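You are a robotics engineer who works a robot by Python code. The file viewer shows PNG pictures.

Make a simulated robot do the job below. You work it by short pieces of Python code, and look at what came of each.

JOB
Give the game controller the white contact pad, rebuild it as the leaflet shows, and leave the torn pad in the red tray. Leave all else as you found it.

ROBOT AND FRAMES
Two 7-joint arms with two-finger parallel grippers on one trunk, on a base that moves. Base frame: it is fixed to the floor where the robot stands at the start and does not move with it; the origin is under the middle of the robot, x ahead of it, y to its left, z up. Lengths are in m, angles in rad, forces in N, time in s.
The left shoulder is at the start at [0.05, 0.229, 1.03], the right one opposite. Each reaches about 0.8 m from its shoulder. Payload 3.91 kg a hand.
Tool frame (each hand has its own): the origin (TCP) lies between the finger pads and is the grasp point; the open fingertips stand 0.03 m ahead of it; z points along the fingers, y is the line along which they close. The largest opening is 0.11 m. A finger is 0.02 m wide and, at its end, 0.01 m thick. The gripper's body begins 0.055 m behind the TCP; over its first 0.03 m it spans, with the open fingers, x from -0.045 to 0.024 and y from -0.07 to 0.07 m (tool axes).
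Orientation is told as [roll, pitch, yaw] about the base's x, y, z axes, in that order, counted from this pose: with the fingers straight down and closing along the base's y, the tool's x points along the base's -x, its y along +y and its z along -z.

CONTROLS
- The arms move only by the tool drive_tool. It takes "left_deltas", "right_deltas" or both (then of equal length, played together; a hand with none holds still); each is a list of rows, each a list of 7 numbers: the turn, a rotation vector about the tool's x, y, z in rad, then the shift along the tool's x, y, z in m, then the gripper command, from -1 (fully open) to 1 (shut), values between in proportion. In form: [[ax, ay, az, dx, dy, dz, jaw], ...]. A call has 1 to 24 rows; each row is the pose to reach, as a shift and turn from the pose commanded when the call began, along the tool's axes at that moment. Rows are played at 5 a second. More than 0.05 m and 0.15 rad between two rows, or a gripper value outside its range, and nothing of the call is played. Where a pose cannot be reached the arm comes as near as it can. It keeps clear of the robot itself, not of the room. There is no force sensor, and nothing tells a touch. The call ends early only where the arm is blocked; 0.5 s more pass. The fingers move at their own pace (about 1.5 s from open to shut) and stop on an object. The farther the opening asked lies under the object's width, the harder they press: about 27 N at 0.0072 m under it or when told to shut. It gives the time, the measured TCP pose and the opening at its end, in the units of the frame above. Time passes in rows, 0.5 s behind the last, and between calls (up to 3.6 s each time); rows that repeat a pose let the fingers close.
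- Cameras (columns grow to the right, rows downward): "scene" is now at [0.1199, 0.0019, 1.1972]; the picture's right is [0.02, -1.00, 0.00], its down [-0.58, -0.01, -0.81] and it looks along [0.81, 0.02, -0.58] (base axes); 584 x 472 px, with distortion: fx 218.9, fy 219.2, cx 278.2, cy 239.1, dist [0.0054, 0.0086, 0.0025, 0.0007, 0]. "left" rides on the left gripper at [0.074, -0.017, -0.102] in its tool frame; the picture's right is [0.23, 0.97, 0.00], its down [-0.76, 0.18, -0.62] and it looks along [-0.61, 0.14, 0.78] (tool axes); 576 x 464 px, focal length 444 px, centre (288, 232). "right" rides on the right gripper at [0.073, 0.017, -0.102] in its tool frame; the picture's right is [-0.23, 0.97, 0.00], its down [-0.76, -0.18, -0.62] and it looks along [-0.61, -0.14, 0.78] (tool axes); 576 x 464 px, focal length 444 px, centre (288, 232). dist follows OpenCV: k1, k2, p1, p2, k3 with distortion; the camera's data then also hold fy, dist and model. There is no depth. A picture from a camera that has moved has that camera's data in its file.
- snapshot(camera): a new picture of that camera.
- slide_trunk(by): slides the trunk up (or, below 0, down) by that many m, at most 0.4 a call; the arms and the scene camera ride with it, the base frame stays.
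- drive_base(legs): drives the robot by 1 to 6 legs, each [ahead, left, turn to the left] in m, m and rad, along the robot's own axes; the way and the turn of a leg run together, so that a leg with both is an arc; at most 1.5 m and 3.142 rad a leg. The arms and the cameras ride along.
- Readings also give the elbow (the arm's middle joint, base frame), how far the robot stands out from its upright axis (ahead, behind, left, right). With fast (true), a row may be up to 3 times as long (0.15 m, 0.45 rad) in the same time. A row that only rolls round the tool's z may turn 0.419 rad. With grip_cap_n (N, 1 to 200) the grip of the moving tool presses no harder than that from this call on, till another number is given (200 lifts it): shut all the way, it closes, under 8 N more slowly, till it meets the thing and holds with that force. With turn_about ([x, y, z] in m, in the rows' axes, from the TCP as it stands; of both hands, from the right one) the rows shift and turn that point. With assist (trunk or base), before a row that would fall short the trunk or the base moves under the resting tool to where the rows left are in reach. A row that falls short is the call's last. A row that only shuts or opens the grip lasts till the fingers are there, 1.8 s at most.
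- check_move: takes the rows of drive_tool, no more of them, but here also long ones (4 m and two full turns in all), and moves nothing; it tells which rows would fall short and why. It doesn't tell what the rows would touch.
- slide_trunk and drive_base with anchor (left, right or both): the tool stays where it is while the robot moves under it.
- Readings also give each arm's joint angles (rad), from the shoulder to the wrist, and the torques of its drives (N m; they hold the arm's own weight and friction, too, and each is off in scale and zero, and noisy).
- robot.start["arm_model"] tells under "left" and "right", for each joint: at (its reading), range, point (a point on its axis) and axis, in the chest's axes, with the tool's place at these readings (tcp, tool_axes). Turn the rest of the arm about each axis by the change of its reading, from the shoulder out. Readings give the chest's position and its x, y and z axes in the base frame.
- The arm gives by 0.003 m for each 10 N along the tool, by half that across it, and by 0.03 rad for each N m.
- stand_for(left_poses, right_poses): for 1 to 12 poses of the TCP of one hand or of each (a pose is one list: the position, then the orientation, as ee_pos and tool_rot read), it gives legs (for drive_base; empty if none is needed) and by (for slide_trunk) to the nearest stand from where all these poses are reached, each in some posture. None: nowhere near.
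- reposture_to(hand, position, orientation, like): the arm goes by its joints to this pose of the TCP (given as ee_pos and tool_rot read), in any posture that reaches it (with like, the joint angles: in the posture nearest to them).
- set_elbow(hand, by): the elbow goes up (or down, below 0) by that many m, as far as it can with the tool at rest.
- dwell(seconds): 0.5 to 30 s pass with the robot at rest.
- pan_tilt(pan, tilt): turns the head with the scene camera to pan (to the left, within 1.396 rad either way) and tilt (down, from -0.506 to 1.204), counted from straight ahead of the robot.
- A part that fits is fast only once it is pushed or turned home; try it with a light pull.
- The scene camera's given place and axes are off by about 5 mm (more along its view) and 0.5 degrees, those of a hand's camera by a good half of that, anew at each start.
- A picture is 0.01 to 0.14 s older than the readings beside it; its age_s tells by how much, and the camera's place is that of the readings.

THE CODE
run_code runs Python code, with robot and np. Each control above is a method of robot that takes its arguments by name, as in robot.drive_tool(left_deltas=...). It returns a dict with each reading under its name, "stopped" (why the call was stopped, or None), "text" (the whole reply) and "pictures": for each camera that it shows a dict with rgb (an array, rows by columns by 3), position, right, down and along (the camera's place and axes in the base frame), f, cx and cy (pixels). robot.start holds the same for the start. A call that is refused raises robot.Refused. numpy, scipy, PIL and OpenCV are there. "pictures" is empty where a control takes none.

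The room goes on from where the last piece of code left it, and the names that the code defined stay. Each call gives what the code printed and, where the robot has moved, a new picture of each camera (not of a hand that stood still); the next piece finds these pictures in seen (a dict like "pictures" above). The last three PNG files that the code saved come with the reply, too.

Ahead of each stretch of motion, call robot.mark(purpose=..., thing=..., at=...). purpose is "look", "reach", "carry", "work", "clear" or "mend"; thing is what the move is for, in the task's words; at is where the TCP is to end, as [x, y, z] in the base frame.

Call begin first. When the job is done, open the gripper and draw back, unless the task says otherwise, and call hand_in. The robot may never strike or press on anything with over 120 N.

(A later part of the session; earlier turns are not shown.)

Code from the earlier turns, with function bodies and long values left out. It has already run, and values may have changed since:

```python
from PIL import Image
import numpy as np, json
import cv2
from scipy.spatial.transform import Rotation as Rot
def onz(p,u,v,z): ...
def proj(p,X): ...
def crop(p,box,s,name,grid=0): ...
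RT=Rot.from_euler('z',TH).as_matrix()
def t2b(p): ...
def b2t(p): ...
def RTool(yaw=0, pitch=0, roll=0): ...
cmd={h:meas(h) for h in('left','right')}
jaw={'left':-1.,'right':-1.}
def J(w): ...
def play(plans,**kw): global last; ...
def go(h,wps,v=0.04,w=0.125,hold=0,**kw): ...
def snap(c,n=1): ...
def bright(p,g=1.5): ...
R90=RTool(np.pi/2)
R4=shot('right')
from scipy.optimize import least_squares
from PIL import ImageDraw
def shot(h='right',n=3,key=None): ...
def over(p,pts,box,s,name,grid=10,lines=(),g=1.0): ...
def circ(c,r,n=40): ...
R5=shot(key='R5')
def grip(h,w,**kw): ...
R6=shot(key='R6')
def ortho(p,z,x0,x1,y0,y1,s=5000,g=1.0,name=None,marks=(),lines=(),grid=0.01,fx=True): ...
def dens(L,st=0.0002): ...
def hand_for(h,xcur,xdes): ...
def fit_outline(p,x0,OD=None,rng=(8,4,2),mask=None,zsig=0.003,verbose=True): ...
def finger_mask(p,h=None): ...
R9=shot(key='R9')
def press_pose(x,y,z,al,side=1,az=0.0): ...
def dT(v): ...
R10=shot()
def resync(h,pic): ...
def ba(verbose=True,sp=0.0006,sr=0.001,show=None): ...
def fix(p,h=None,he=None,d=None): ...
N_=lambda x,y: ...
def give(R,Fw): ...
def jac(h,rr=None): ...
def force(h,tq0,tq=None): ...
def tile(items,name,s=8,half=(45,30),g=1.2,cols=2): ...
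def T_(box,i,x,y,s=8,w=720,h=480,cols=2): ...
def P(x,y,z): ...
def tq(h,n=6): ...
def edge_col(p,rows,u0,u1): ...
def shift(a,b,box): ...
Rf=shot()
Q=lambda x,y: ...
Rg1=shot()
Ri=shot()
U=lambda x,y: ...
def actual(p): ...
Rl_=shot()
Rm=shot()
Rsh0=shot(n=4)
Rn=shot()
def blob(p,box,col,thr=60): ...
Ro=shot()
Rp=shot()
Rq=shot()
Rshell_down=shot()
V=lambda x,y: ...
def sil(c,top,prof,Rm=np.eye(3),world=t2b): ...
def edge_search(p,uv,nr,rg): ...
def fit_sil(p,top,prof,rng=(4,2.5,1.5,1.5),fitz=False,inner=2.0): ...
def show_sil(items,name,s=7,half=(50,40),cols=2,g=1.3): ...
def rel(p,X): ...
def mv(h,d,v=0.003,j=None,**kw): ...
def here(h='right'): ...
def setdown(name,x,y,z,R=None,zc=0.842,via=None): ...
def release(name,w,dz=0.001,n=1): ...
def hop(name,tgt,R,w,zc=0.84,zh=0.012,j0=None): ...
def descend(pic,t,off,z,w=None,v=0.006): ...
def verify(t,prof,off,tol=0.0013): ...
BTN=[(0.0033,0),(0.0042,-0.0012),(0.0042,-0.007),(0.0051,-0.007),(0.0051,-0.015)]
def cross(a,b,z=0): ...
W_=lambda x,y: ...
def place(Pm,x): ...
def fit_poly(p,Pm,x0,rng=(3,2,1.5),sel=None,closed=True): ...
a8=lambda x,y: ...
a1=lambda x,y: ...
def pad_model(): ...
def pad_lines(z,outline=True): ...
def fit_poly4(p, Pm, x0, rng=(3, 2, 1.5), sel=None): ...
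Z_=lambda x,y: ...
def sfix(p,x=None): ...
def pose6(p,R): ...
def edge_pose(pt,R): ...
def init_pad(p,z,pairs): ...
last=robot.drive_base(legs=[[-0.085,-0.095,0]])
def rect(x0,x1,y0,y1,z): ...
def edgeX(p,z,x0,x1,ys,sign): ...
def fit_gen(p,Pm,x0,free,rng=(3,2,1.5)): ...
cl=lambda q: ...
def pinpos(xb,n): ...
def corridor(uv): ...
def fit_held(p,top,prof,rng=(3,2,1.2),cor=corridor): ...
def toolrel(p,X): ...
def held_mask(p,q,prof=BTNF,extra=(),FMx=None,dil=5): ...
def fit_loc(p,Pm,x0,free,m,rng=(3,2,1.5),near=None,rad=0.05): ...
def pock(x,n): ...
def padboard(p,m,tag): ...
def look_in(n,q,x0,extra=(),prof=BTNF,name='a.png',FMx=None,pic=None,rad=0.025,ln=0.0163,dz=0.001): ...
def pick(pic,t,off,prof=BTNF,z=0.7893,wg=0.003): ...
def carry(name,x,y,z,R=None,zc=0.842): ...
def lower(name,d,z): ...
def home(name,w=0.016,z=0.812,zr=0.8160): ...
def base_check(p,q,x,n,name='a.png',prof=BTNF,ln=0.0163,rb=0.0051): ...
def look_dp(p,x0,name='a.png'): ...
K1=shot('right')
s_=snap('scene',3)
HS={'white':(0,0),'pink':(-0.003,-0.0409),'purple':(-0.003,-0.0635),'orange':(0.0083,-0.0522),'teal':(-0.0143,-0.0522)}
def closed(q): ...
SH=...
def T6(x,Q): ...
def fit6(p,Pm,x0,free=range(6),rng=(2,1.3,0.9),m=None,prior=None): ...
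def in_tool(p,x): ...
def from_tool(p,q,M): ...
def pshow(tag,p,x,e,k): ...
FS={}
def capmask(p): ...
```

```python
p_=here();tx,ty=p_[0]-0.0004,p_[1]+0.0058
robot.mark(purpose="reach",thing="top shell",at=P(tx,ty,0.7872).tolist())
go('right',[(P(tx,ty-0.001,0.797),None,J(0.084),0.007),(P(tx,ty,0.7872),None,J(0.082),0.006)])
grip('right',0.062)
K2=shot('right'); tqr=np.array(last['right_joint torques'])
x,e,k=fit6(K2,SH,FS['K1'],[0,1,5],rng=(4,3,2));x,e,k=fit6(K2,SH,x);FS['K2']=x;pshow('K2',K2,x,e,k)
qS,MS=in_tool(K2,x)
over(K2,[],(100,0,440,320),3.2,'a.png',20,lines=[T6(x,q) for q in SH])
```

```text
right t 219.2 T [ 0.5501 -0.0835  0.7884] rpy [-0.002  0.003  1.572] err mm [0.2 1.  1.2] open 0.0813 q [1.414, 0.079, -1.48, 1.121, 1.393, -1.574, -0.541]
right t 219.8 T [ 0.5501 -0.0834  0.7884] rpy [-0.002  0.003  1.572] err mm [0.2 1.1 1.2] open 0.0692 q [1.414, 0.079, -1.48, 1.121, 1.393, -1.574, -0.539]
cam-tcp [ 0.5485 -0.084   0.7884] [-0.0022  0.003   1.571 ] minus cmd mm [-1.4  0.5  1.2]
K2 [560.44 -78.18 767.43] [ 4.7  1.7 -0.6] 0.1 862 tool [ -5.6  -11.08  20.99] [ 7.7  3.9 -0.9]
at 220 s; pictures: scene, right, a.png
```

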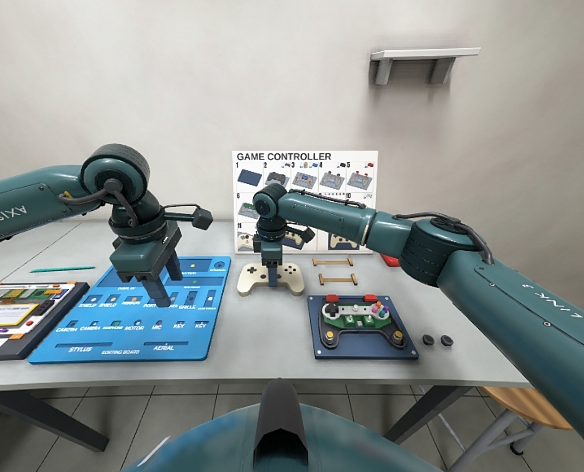

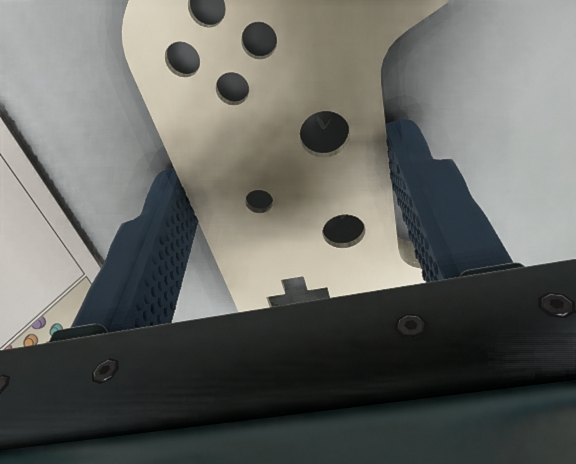

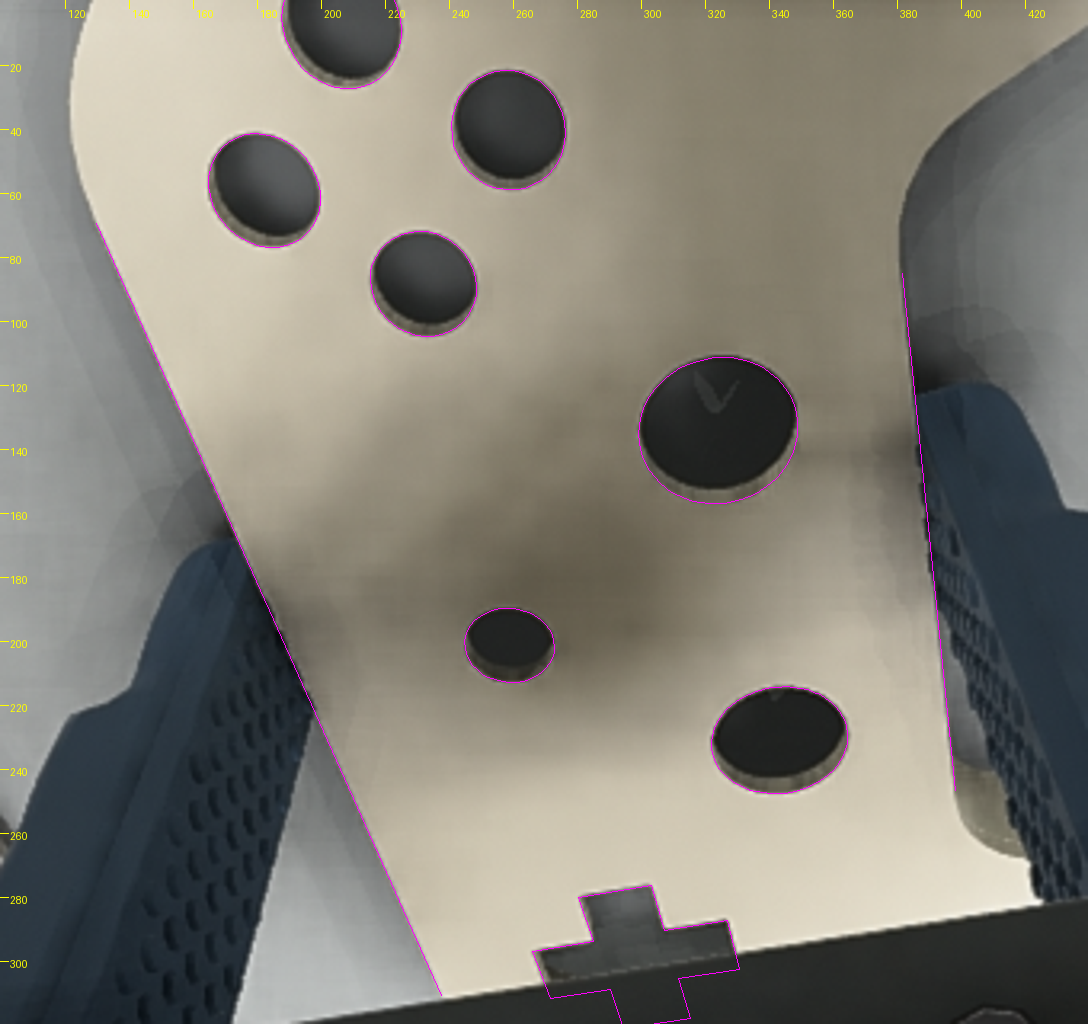

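```python
p_=here();e_=np.array([0.4109,-0.2707]);u=(e_-p_[:2])/np.linalg.norm(e_-p_[:2]);Rs=RTool(np.pi/2-0.001)
robot.mark(purpose="carry",thing="top shell",at=P(*e_,0.8107).tolist())
go('right',[(P(p_[0],p_[1],p_[2]+0.012),None,None,0.01),(P(*(p_[:2]+u*0.005),0.832),None,None,0.022),(P(*(p_[:2]+u*0.03),0.851),None,None,0.025),(P(*(e_-u*0.02),0.851),Rs,None),(P(*e_,0.839),Rs,None,0.012),(P(*e_,0.8205),Rs,None,0.007)],v=0.028)
K3=shot('right'); tqr=np.array(last['right_joint torques'])
x,e,k=fit6(K3,SH,from_tool(K3,qS,MS),rng=(2.5,2,1.3,0.9));FS['K3']=x;pshow('K3',K3,x,e,k)
over(K3,[],(100,0,440,320),3.2,'a.png',20,lines=[T6(x,q) for q in SH])
crop(bright(K3,1.3),(150,0,300,120),8,'b.png',20)
s_=snap('scene',3); crop(s_,(290,270,440,370),7,'c.png')
```

```text
right t 223.6 T [ 0.4101 -0.2699  0.8201] rpy [0.002 0.001 1.571] err mm [-0.8  0.8 -0.4] open 0.0693 q [1.363, 0.841, -1.396, 2.077, 1.459, -1.655, -0.356]
cam-tcp [ 0.4098 -0.27    0.8205] [0.0021 0.0013 1.5709] minus cmd mm [-1.1  0.7 -0. ]
K3 [ 421.05 -264.42  799.45] [ 6.1  1.3 -1.5] 0.15 864 tool [ -5.55 -11.12  20.8 ] [ 7.4 -0.8 -1.6]
at 224 s; pictures: scene, right, a.png, b.png, c.png
```

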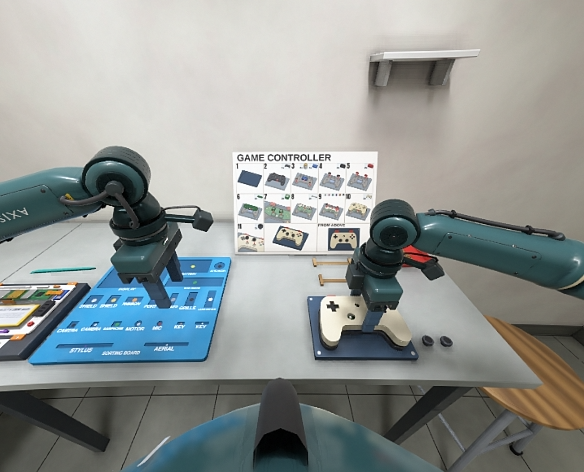

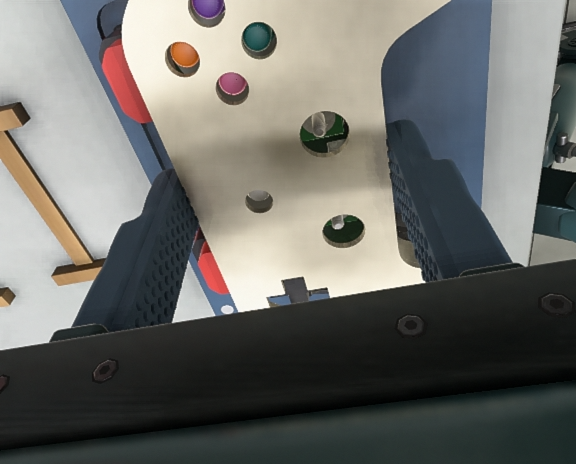

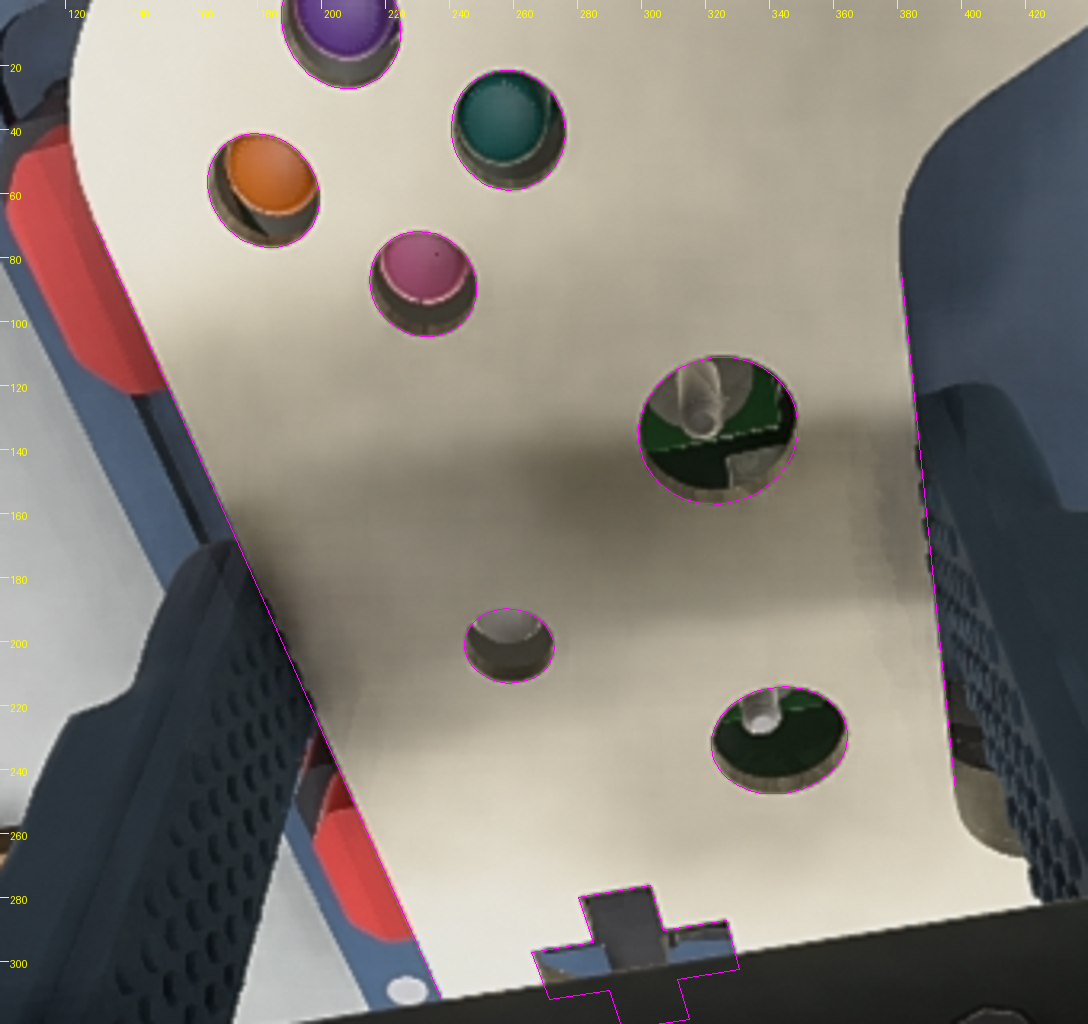

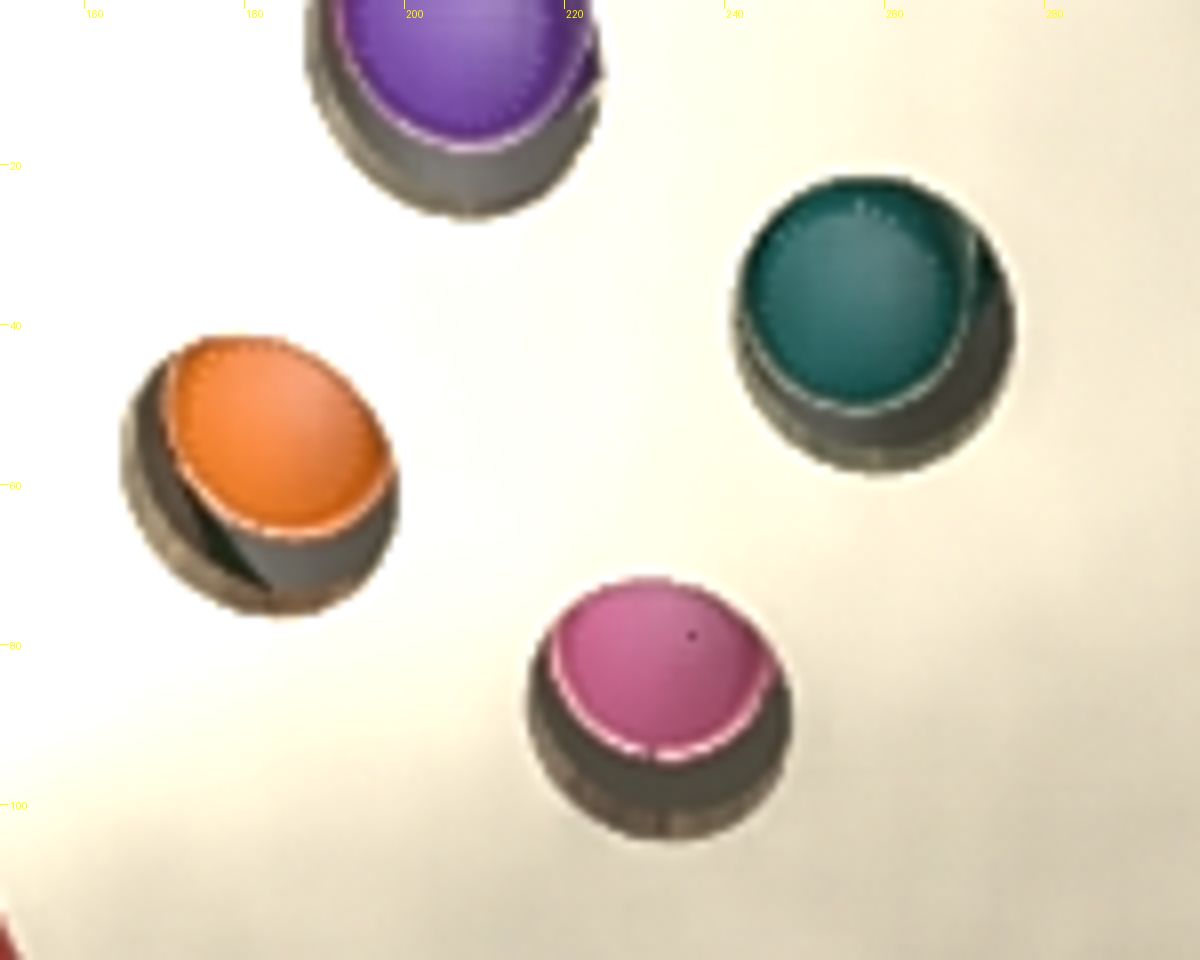

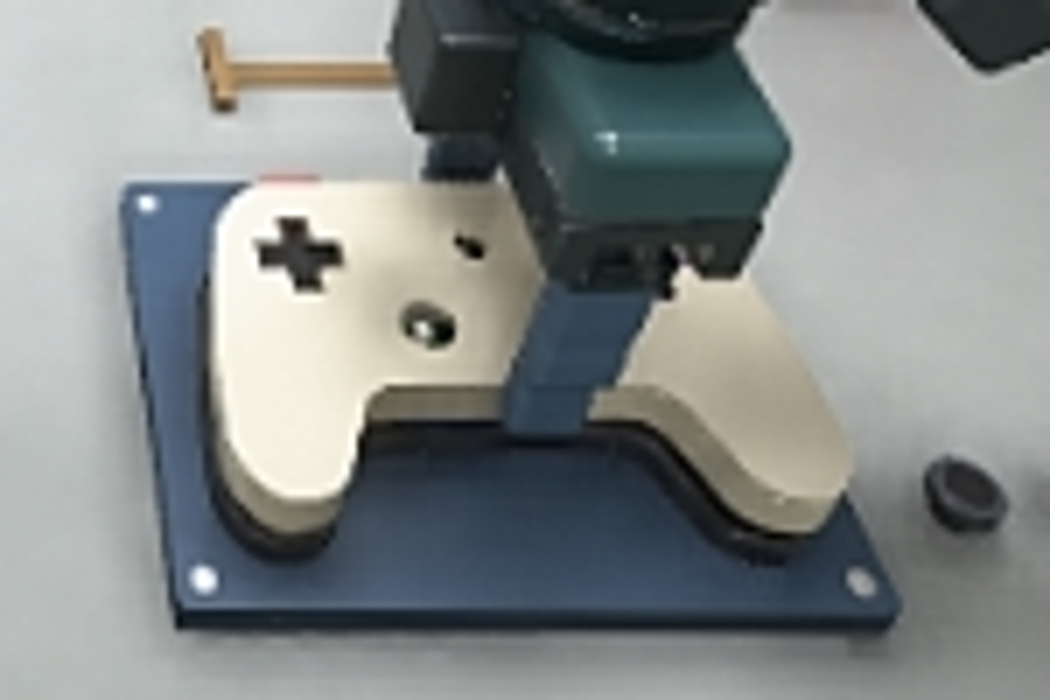

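```python
def thru(p,xs,ztop,tag,show=None):
    c=fix(p);out={};L=[]
    for n,q in HS.items():
        hole=proj(c,t2b(T6(xs,np.array(circ((*q,0),0.0045)))));hole2=proj(c,t2b(T6(xs,np.array(circ((*q,-0.002),0.0046)))))
        def cor(uv): return np.array([cv2.pointPolygonTest(hole.astype(np.float32),(float(a),float(b)),False)>0 and cv2.pointPolygonTest(hole2.astype(np.float32),(float(a),float(b)),False)>0 and b>2 for a,b in uv])
        h0=T6(xs,[[*q,0]])[0];t0=np.array([h0[0],h0[1],ztop])
        try:
            t,e,k=fit_held(p,t0,BTN[:3],rng=(3.5,2.5,1.5,1),cor=cor);out[n]=t;L.append((t,BTN[:3]))
            print(tag,n,'button-hole mm',((t-h0)*1000).round(2),e,k)
        except Exception as ex: print(n,ex)
    if show:
        box=(150,0,300,230);s=5;im=Image.fromarray(bright(p,1.3)['rgb']).crop(box).resize((150*s,230*s),Image.BICUBIC);d=ImageDraw.Draw(im)
        for top,prof in L:
            for x,y in (sil(c,np.array(top),prof)[0][::2]+.5-box[:2])*s: d.ellipse([x-1,y-1,x+1,y+1],fill=(0,255,0))
        im.save(show)
    return out
bt=thru(K3,FS['K3'],0.7927,'K3','a.png')
tile([(K3,(320,130)),(K3,(340,228)),(Rsh0,(328,152)),(Rp,(328,148)),(Rp,(345,238)),(K3,(298,290))],'b.png',s=11,half=(26,24),g=1.8,cols=3)
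```

```text
K3 white button-hole mm [ 0.8   0.73 -6.75] 0.11 22
K3 pink button-hole mm [ 0.62 -0.18 -6.51] 0.17 33
K3 purple button-hole mm [ 0.82 -0.43 -6.37] 0.16 38
K3 orange button-hole mm [ 0.53 -0.33 -6.42] 0.22 37
K3 teal button-hole mm [ 1.05  0.06 -6.45] 0.35 42
(294, 106, 346, 154)
(314, 204, 366, 252)
(302, 128, 354, 176)
(302, 124, 354, 172)
(319, 214, 371, 262)
(272, 266, 324, 314)
at 224 s; pictures: a.png, b.png
```

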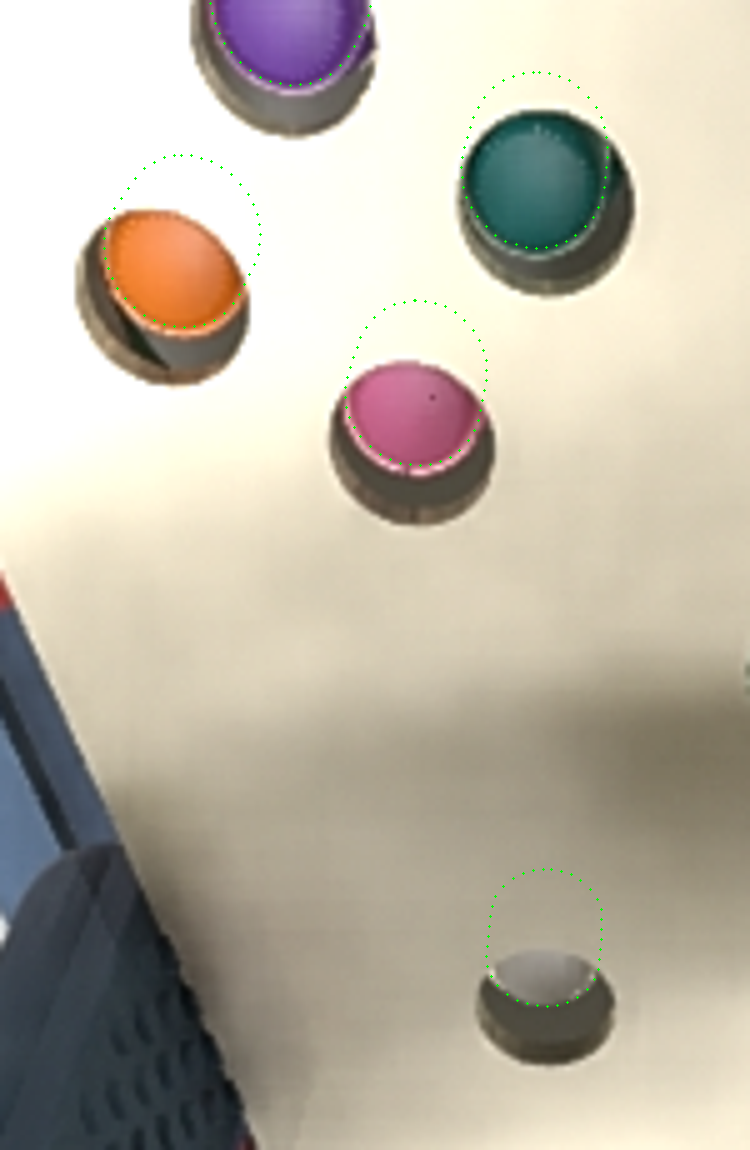

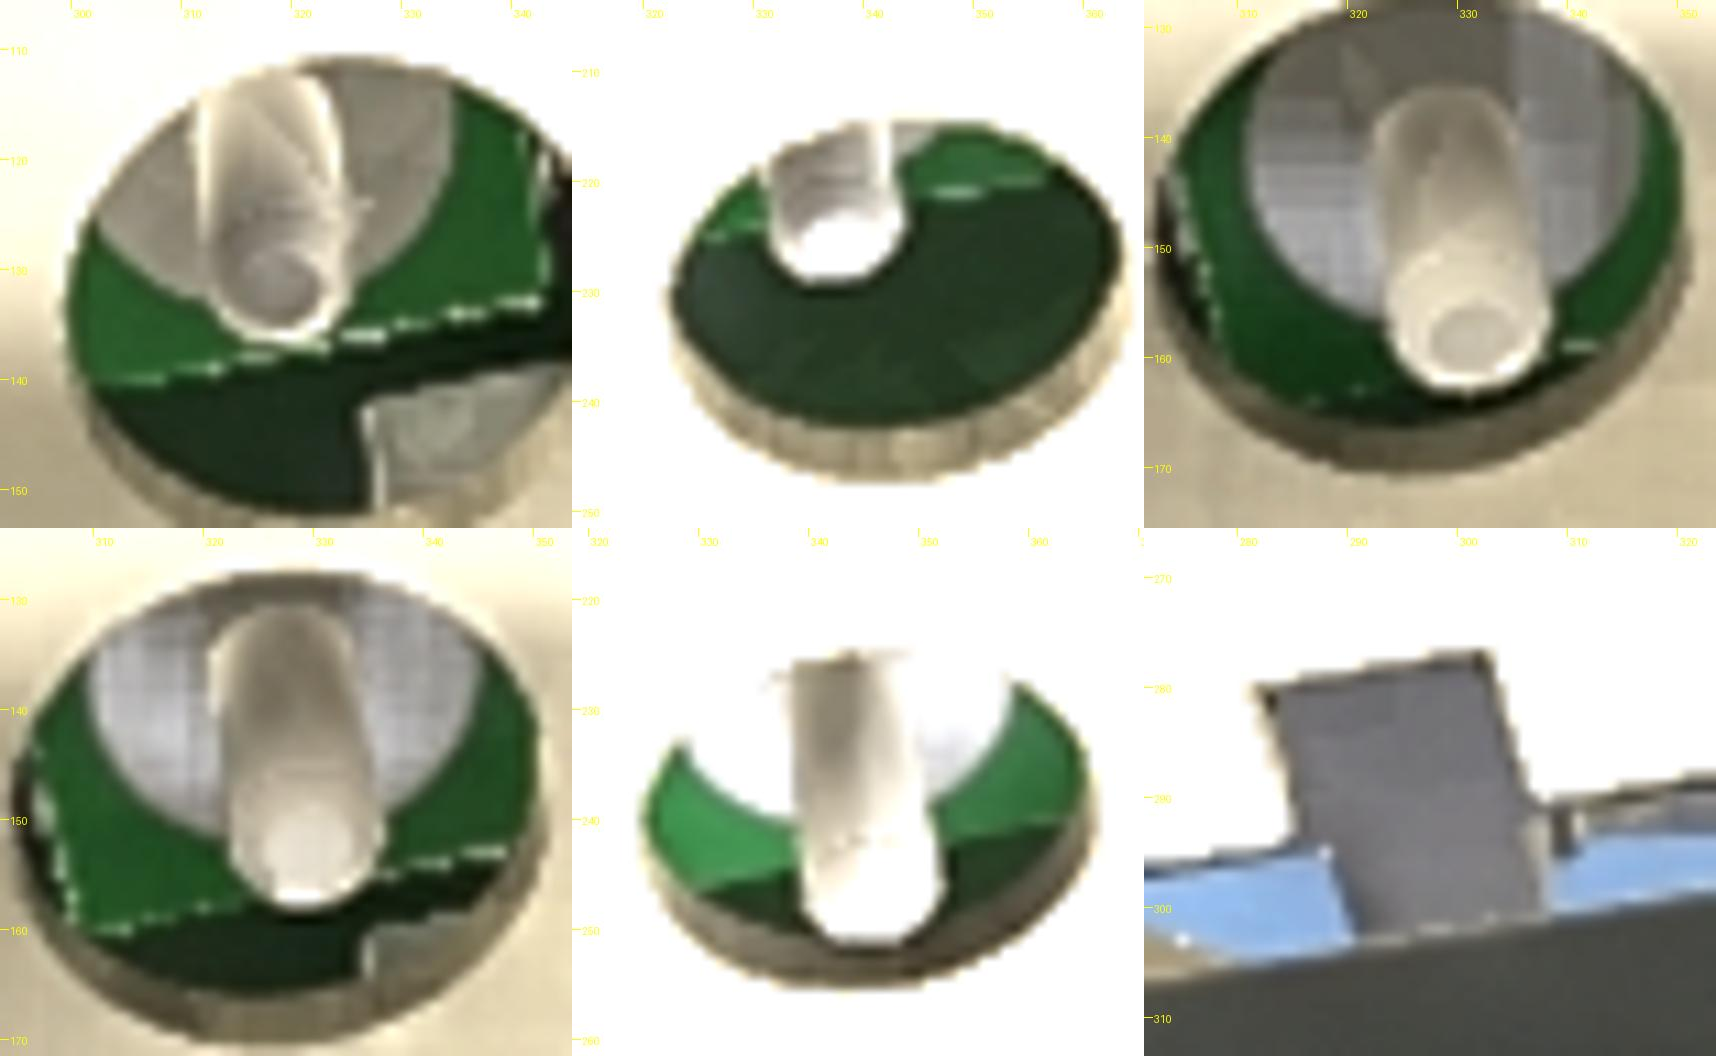

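```python
def inshell(p,xs,uv,z):
    X=b2t(onz(fix(p),*uv,z));return ((X-xs[:3])@Rot.from_rotvec([0,0,xs[5]]).as_matrix()*1000).round(2)
for zt in (0.796,0.797):
    print('K3 R',inshell(K3,FS['K3'],(319.1,131.6),zt),'L',inshell(K3,FS['K3'],(337.9,225.5),zt))
    print('Rsh0 R',inshell(Rsh0,FS['Rsh0'],(331.4,158.2),FS['Rsh0'][2]+zt-0.7895))
    print('Rp R',inshell(Rp,FS['Rp'],(329.5,153.5),zt),'L',inshell(Rp,FS['Rp'],(345.9,247.8),zt))
# D-pad's left arm (its two side edges and inner corners) seen through the cross hole
for uv in [(288.3,295.0),(290.3,302.5),(305.3,291.5),(307.6,300)]: print(uv,inshell(K3,FS['K3'],uv,0.7928))
```

```text
K3 R [-25.63 -19.82  -3.45] L [-25.49  19.67  -3.45]
Rsh0 R [-28.29 -20.45   6.5 ]
Rp R [-27.9  -20.87   4.27] L [-26.93  19.37   4.27]
K3 R [-25.66 -20.31  -2.45] L [-25.52  18.89  -2.45]
Rsh0 R [-28.31 -21.03   7.5 ]
Rp R [-27.93 -21.43   5.27] L [-26.96  18.48   5.27]
(288.3, 295.0) [ 2.08 55.55 -6.65]
(290.3, 302.5) [ 2.3  60.47 -6.65]
(305.3, 291.5) [-5.68 55.11 -6.65]
(307.6, 300) [-5.58 60.66 -6.65]
at 224 s; pictures: none, as the robot has not moved
```

```python
p_=here();R=RTool(np.pi/2-0.005);q=(p_[0]+0.0012,p_[1]+0.0000)
robot.mark(purpose="work",thing="top shell",at=P(*q,0.8107).tolist())
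play({'right':[(P(*q,z_),R,jaw['right']) for z_ in (0.8199,0.8184,0.8166,0.8148,0.8133)]})
K4=shot('right');print(force('right',tqr))
x,e,k=fit6(K4,SH,from_tool(K4,qS,MS),rng=(2.5,2,1.3,0.9));FS['K4']=x;pshow('K4',K4,x,e,k)
crop(bright(K4,1.3),(100,0,440,320),3.2,'a.png',20)
s_=snap('scene',3); crop(s_,(290,270,440,370),7,'c.png')
```

```text
right t 224.8 T [ 0.4106 -0.2706  0.8132] rpy [0.001 0.    1.564] err mm [-1.5  0.1 -0.1] open 0.0693 q [1.382, 0.843, -1.436, 2.07, 1.457, -1.627, -0.349]
cam-tcp [ 0.4107 -0.2701  0.8137] [0.0034 0.0007 1.563 ] minus cmd mm [-1.4  0.6  0.4]
[-0.   0.2  0.2]
K4 [ 421.69 -264.87  792.68] [11.  -5.4 -8.1] 0.17 862 tool [ -5.55 -11.07  20.72] [11.7 -8.8 -0.3]
at 225 s; pictures: scene, right, a.png, c.png
```

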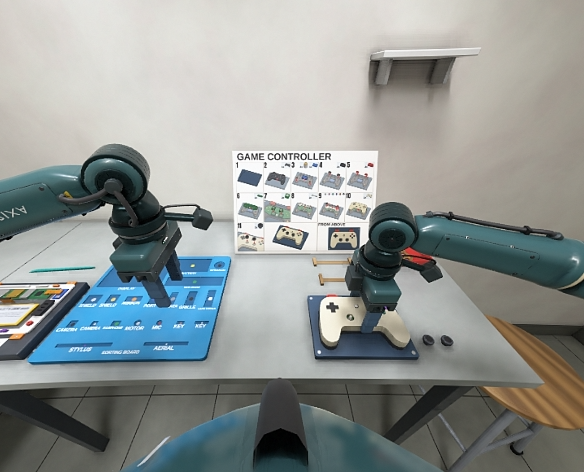

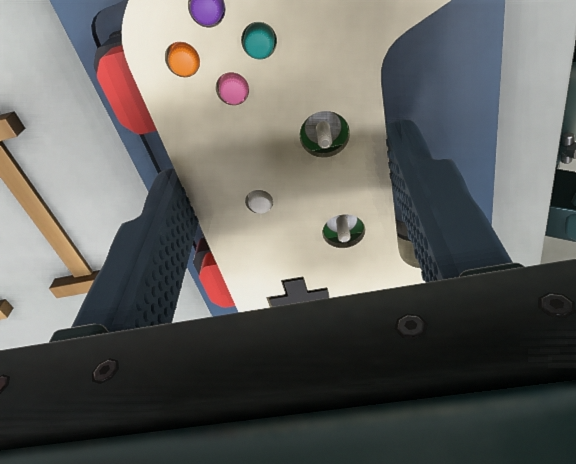

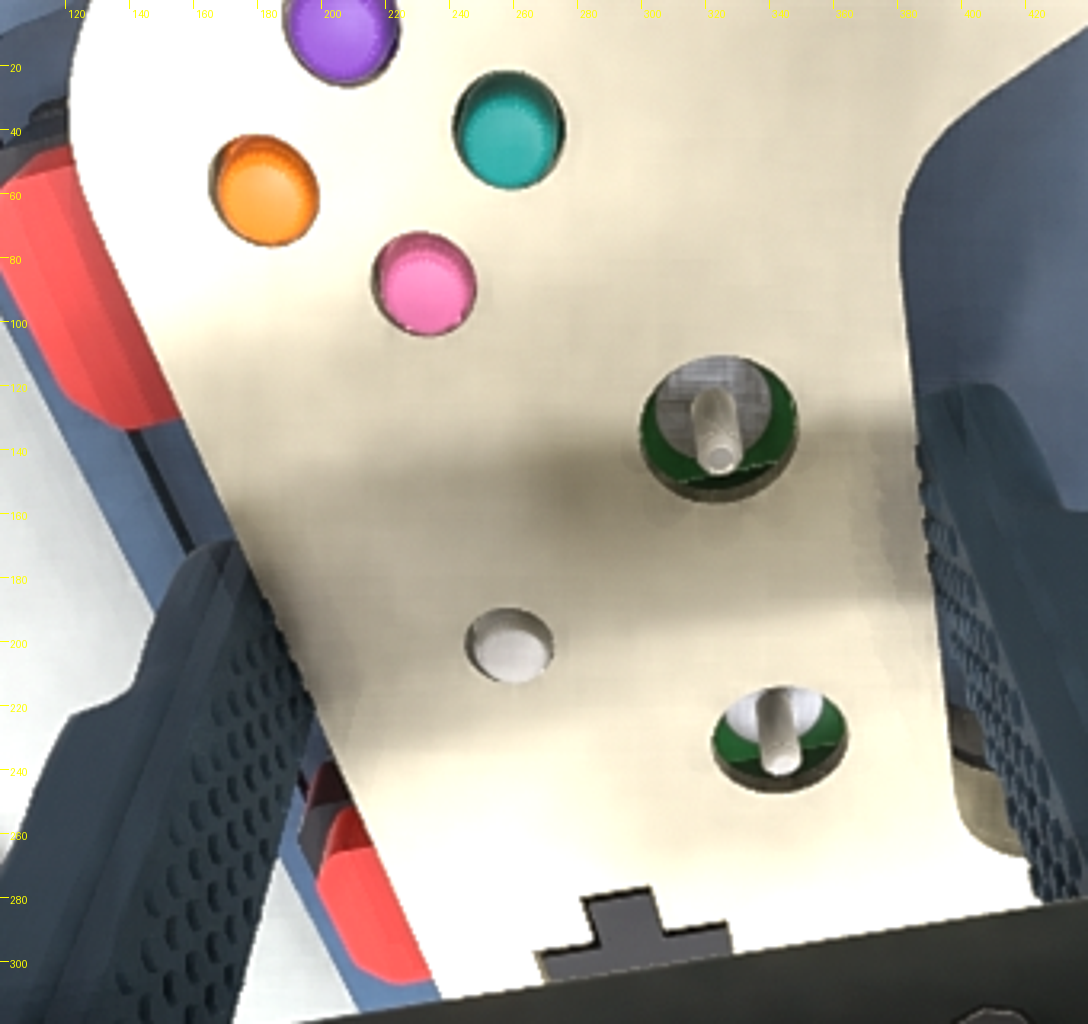

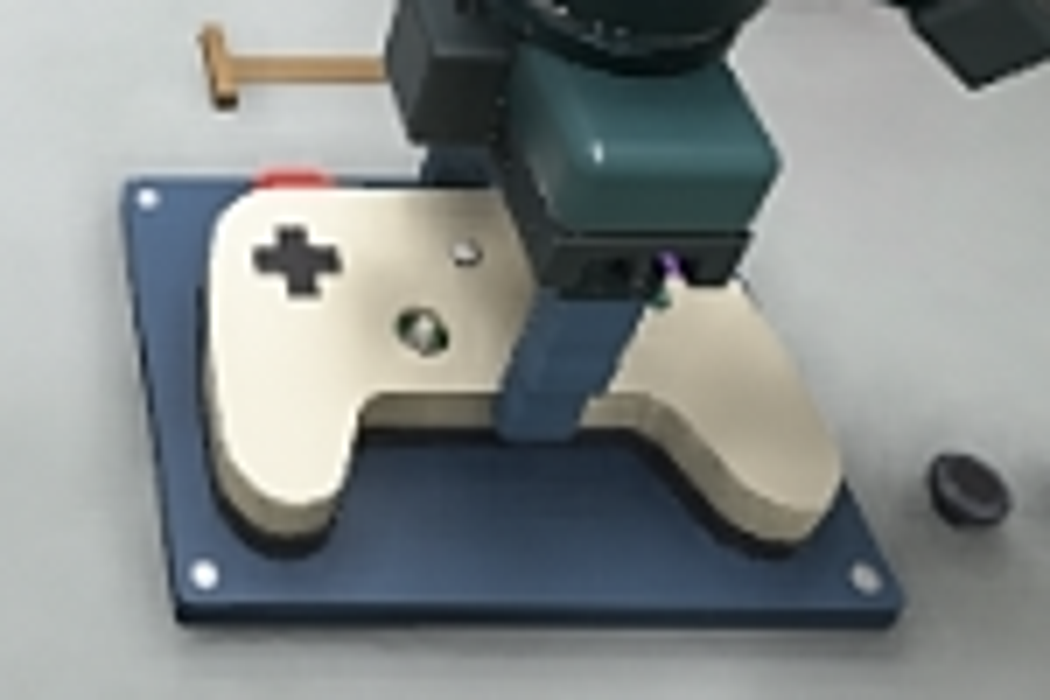

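```python
print('R',inshell(K4,FS['K4'],(324.3,142.7),0.796),'L',inshell(K4,FS['K4'],(343.7,237),0.796))
p_=here();R=RTool(np.pi/2-0.003);q=(p_[0]+0.0006,p_[1])
play({'right':[(P(*q,z_),R,jaw['right']) for z_ in (0.8122,0.8104,0.8085)]})
K5=shot('right');print(force('right',tqr))
x,e,k=fit6(K5,SH,from_tool(K5,qS,MS),rng=(2.5,2,1.3,0.9));FS['K5']=x;pshow('K5',K5,x,e,k)
crop(bright(K5,1.2),(100,0,440,320),3.2,'a.png',20)
s5=snap('scene',3); crop(s5,(290,270,440,370),7,'c.png')
```

```text
R [-26.71 -19.05   3.32] L [-26.85  20.12   3.32]
right t 225.9 T [ 0.413  -0.2697  0.8112] rpy [-0.001  0.003  1.563] err mm [0.3 1.  2.7] open 0.0693 q [1.377, 0.841, -1.438, 2.066, 1.449, -1.623, -0.351]
cam-tcp [ 0.4131 -0.2709  0.8108] [-0.0023  0.0037  1.5642] minus cmd mm [ 0.4 -0.2  2.3]
[ 0.8  0.9 -4.6]
K5 [ 424.15 -264.75  790.22] [  6.3 -14.9  -6.9] 0.14 862 tool [ -5.68 -11.05  20.77] [ 10.  -12.5  -0.4]
at 226 s; pictures: scene, a.png, c.png
```

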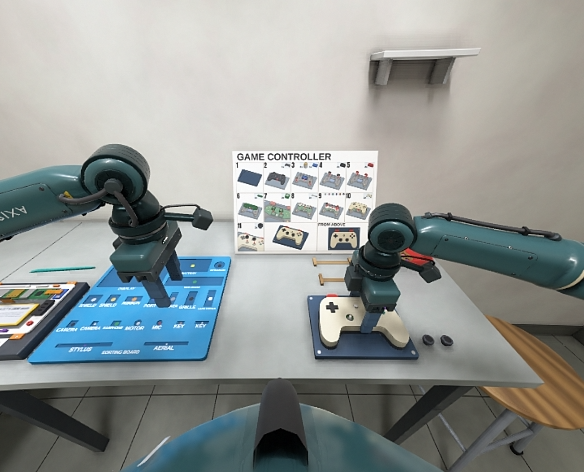

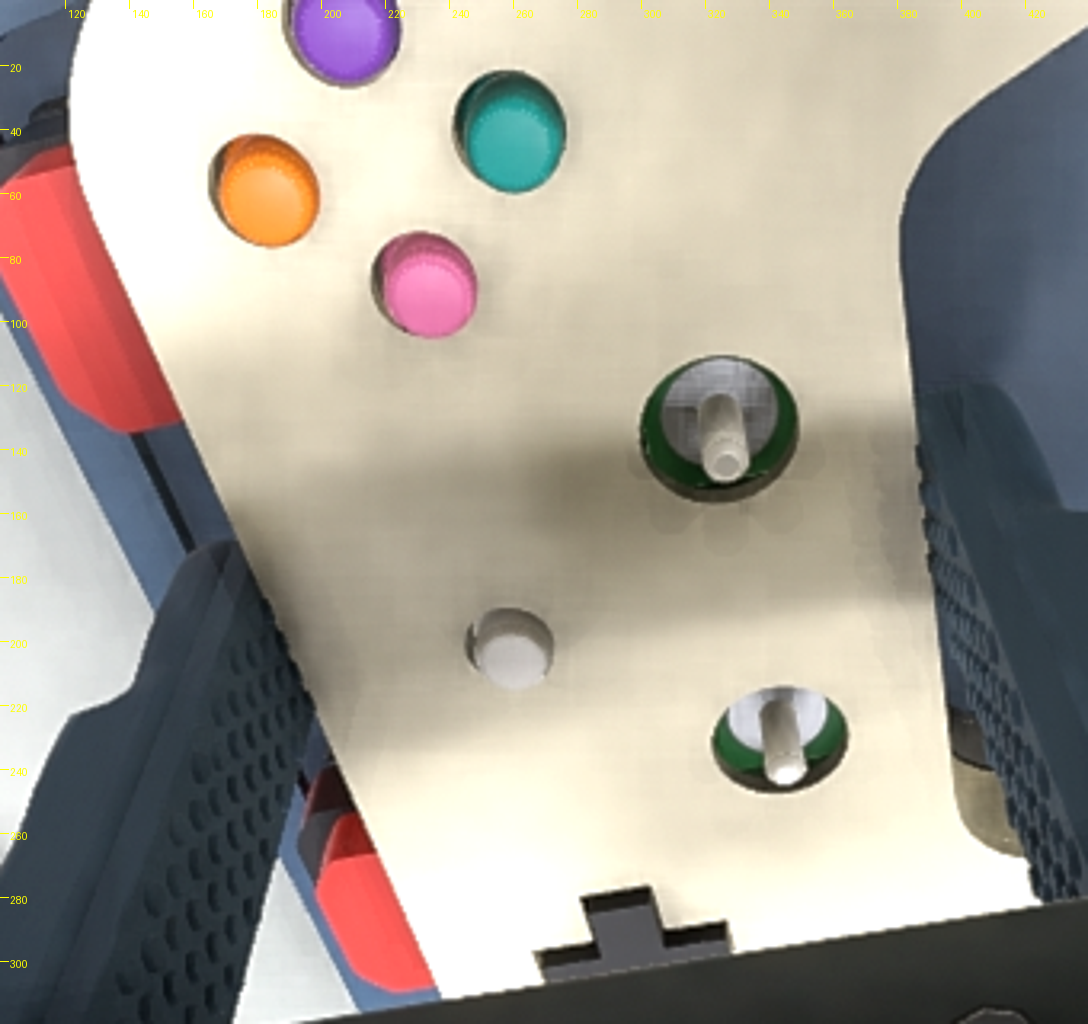

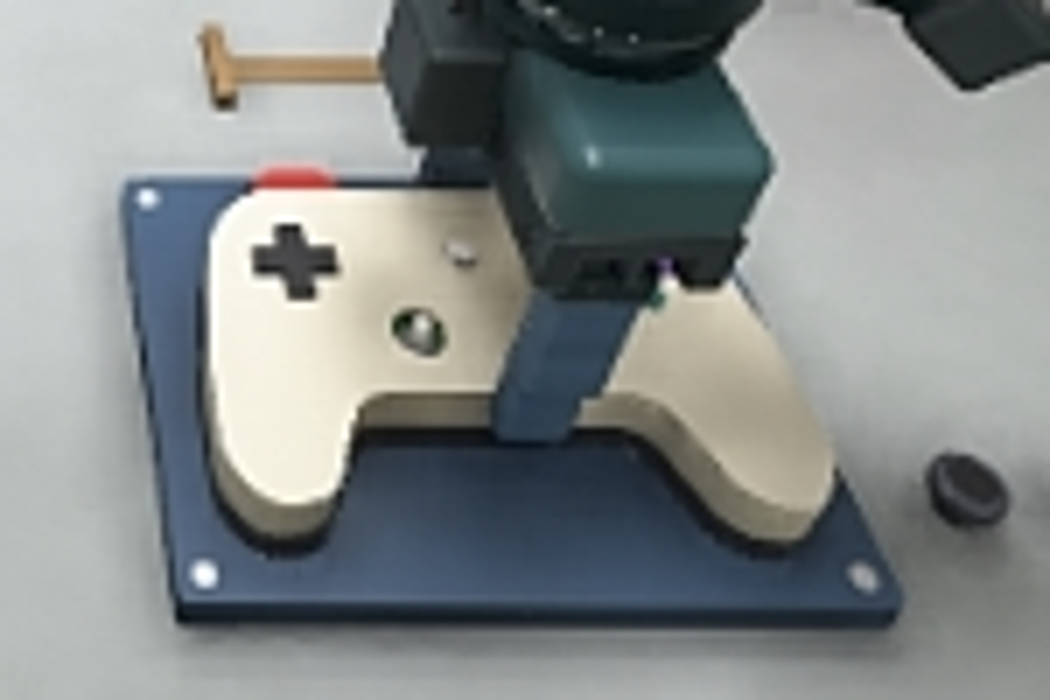

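```python
p_=here();R=cmd['right'][1];q=(p_[0]-0.0003,p_[1]-0.0002)
play({'right':[(P(*q,z_),R,jaw['right']) for z_ in (0.8062,0.8035,0.8005)]})
K6=shot('right');print(force('right',tqr))
x,e,k=fit6(K6,SH,from_tool(K6,qS,MS),rng=(2.5,2,1.3,0.9));FS['K6']=x;pshow('K6',K6,x,e,k)
crop(bright(K6,1.2),(100,0,440,320),3.2,'a.png',20)
def at(p,xs,Q): return proj(fix(p),t2b(T6(xs,[Q])))[0]
its=[]
for p,t in [(K5,'K5'),(K6,'K6'),(Rsh0,'Rsh0')]:
    its+=[(p,at(p,FS[t],[-0.027,-0.02,0])),(p,at(p,FS[t],[0,0,0])),(p,at(p,FS[t],[-0.003,0.040,0])),(p,at(p,FS[t],[0.028,-0.055,0]))]
tile(its,'b.png',s=8,half=(28,24),g=1.3,cols=4)
```

```text
right t 226.6 T [ 0.413  -0.2697  0.8112] rpy [-0.001  0.003  1.563] err mm [ 0.6  1.2 10.7] open 0.0693 q [1.374, 0.84, -1.436, 2.063, 1.449, -1.623, -0.354]
cam-tcp [ 0.4131 -0.2709  0.8108] [-0.0026  0.0035  1.5642] minus cmd mm [ 0.7  0.  10.3]
[  3.4   2.8 -23. ]
K6 [ 424.17 -264.73  790.22] [  5.5 -15.4  -7.6] 0.14 864 tool [ -5.68 -11.05  20.78] [  9.1 -12.9  -1. ]
(295, 110, 351, 158)
(230, 177, 286, 225)
(264, 255, 320, 303)
(86, 42, 142, 90)
(296, 110, 352, 158)
(230, 177, 286, 225)
(264, 255, 320, 303)
(86, 42, 142, 90)
(298, 125, 354, 173)
(234, 190, 290, 238)
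(267, 265, 323, 313)
(92, 61, 148, 109)
at 227 s; pictures: scene, a.png, b.png
```

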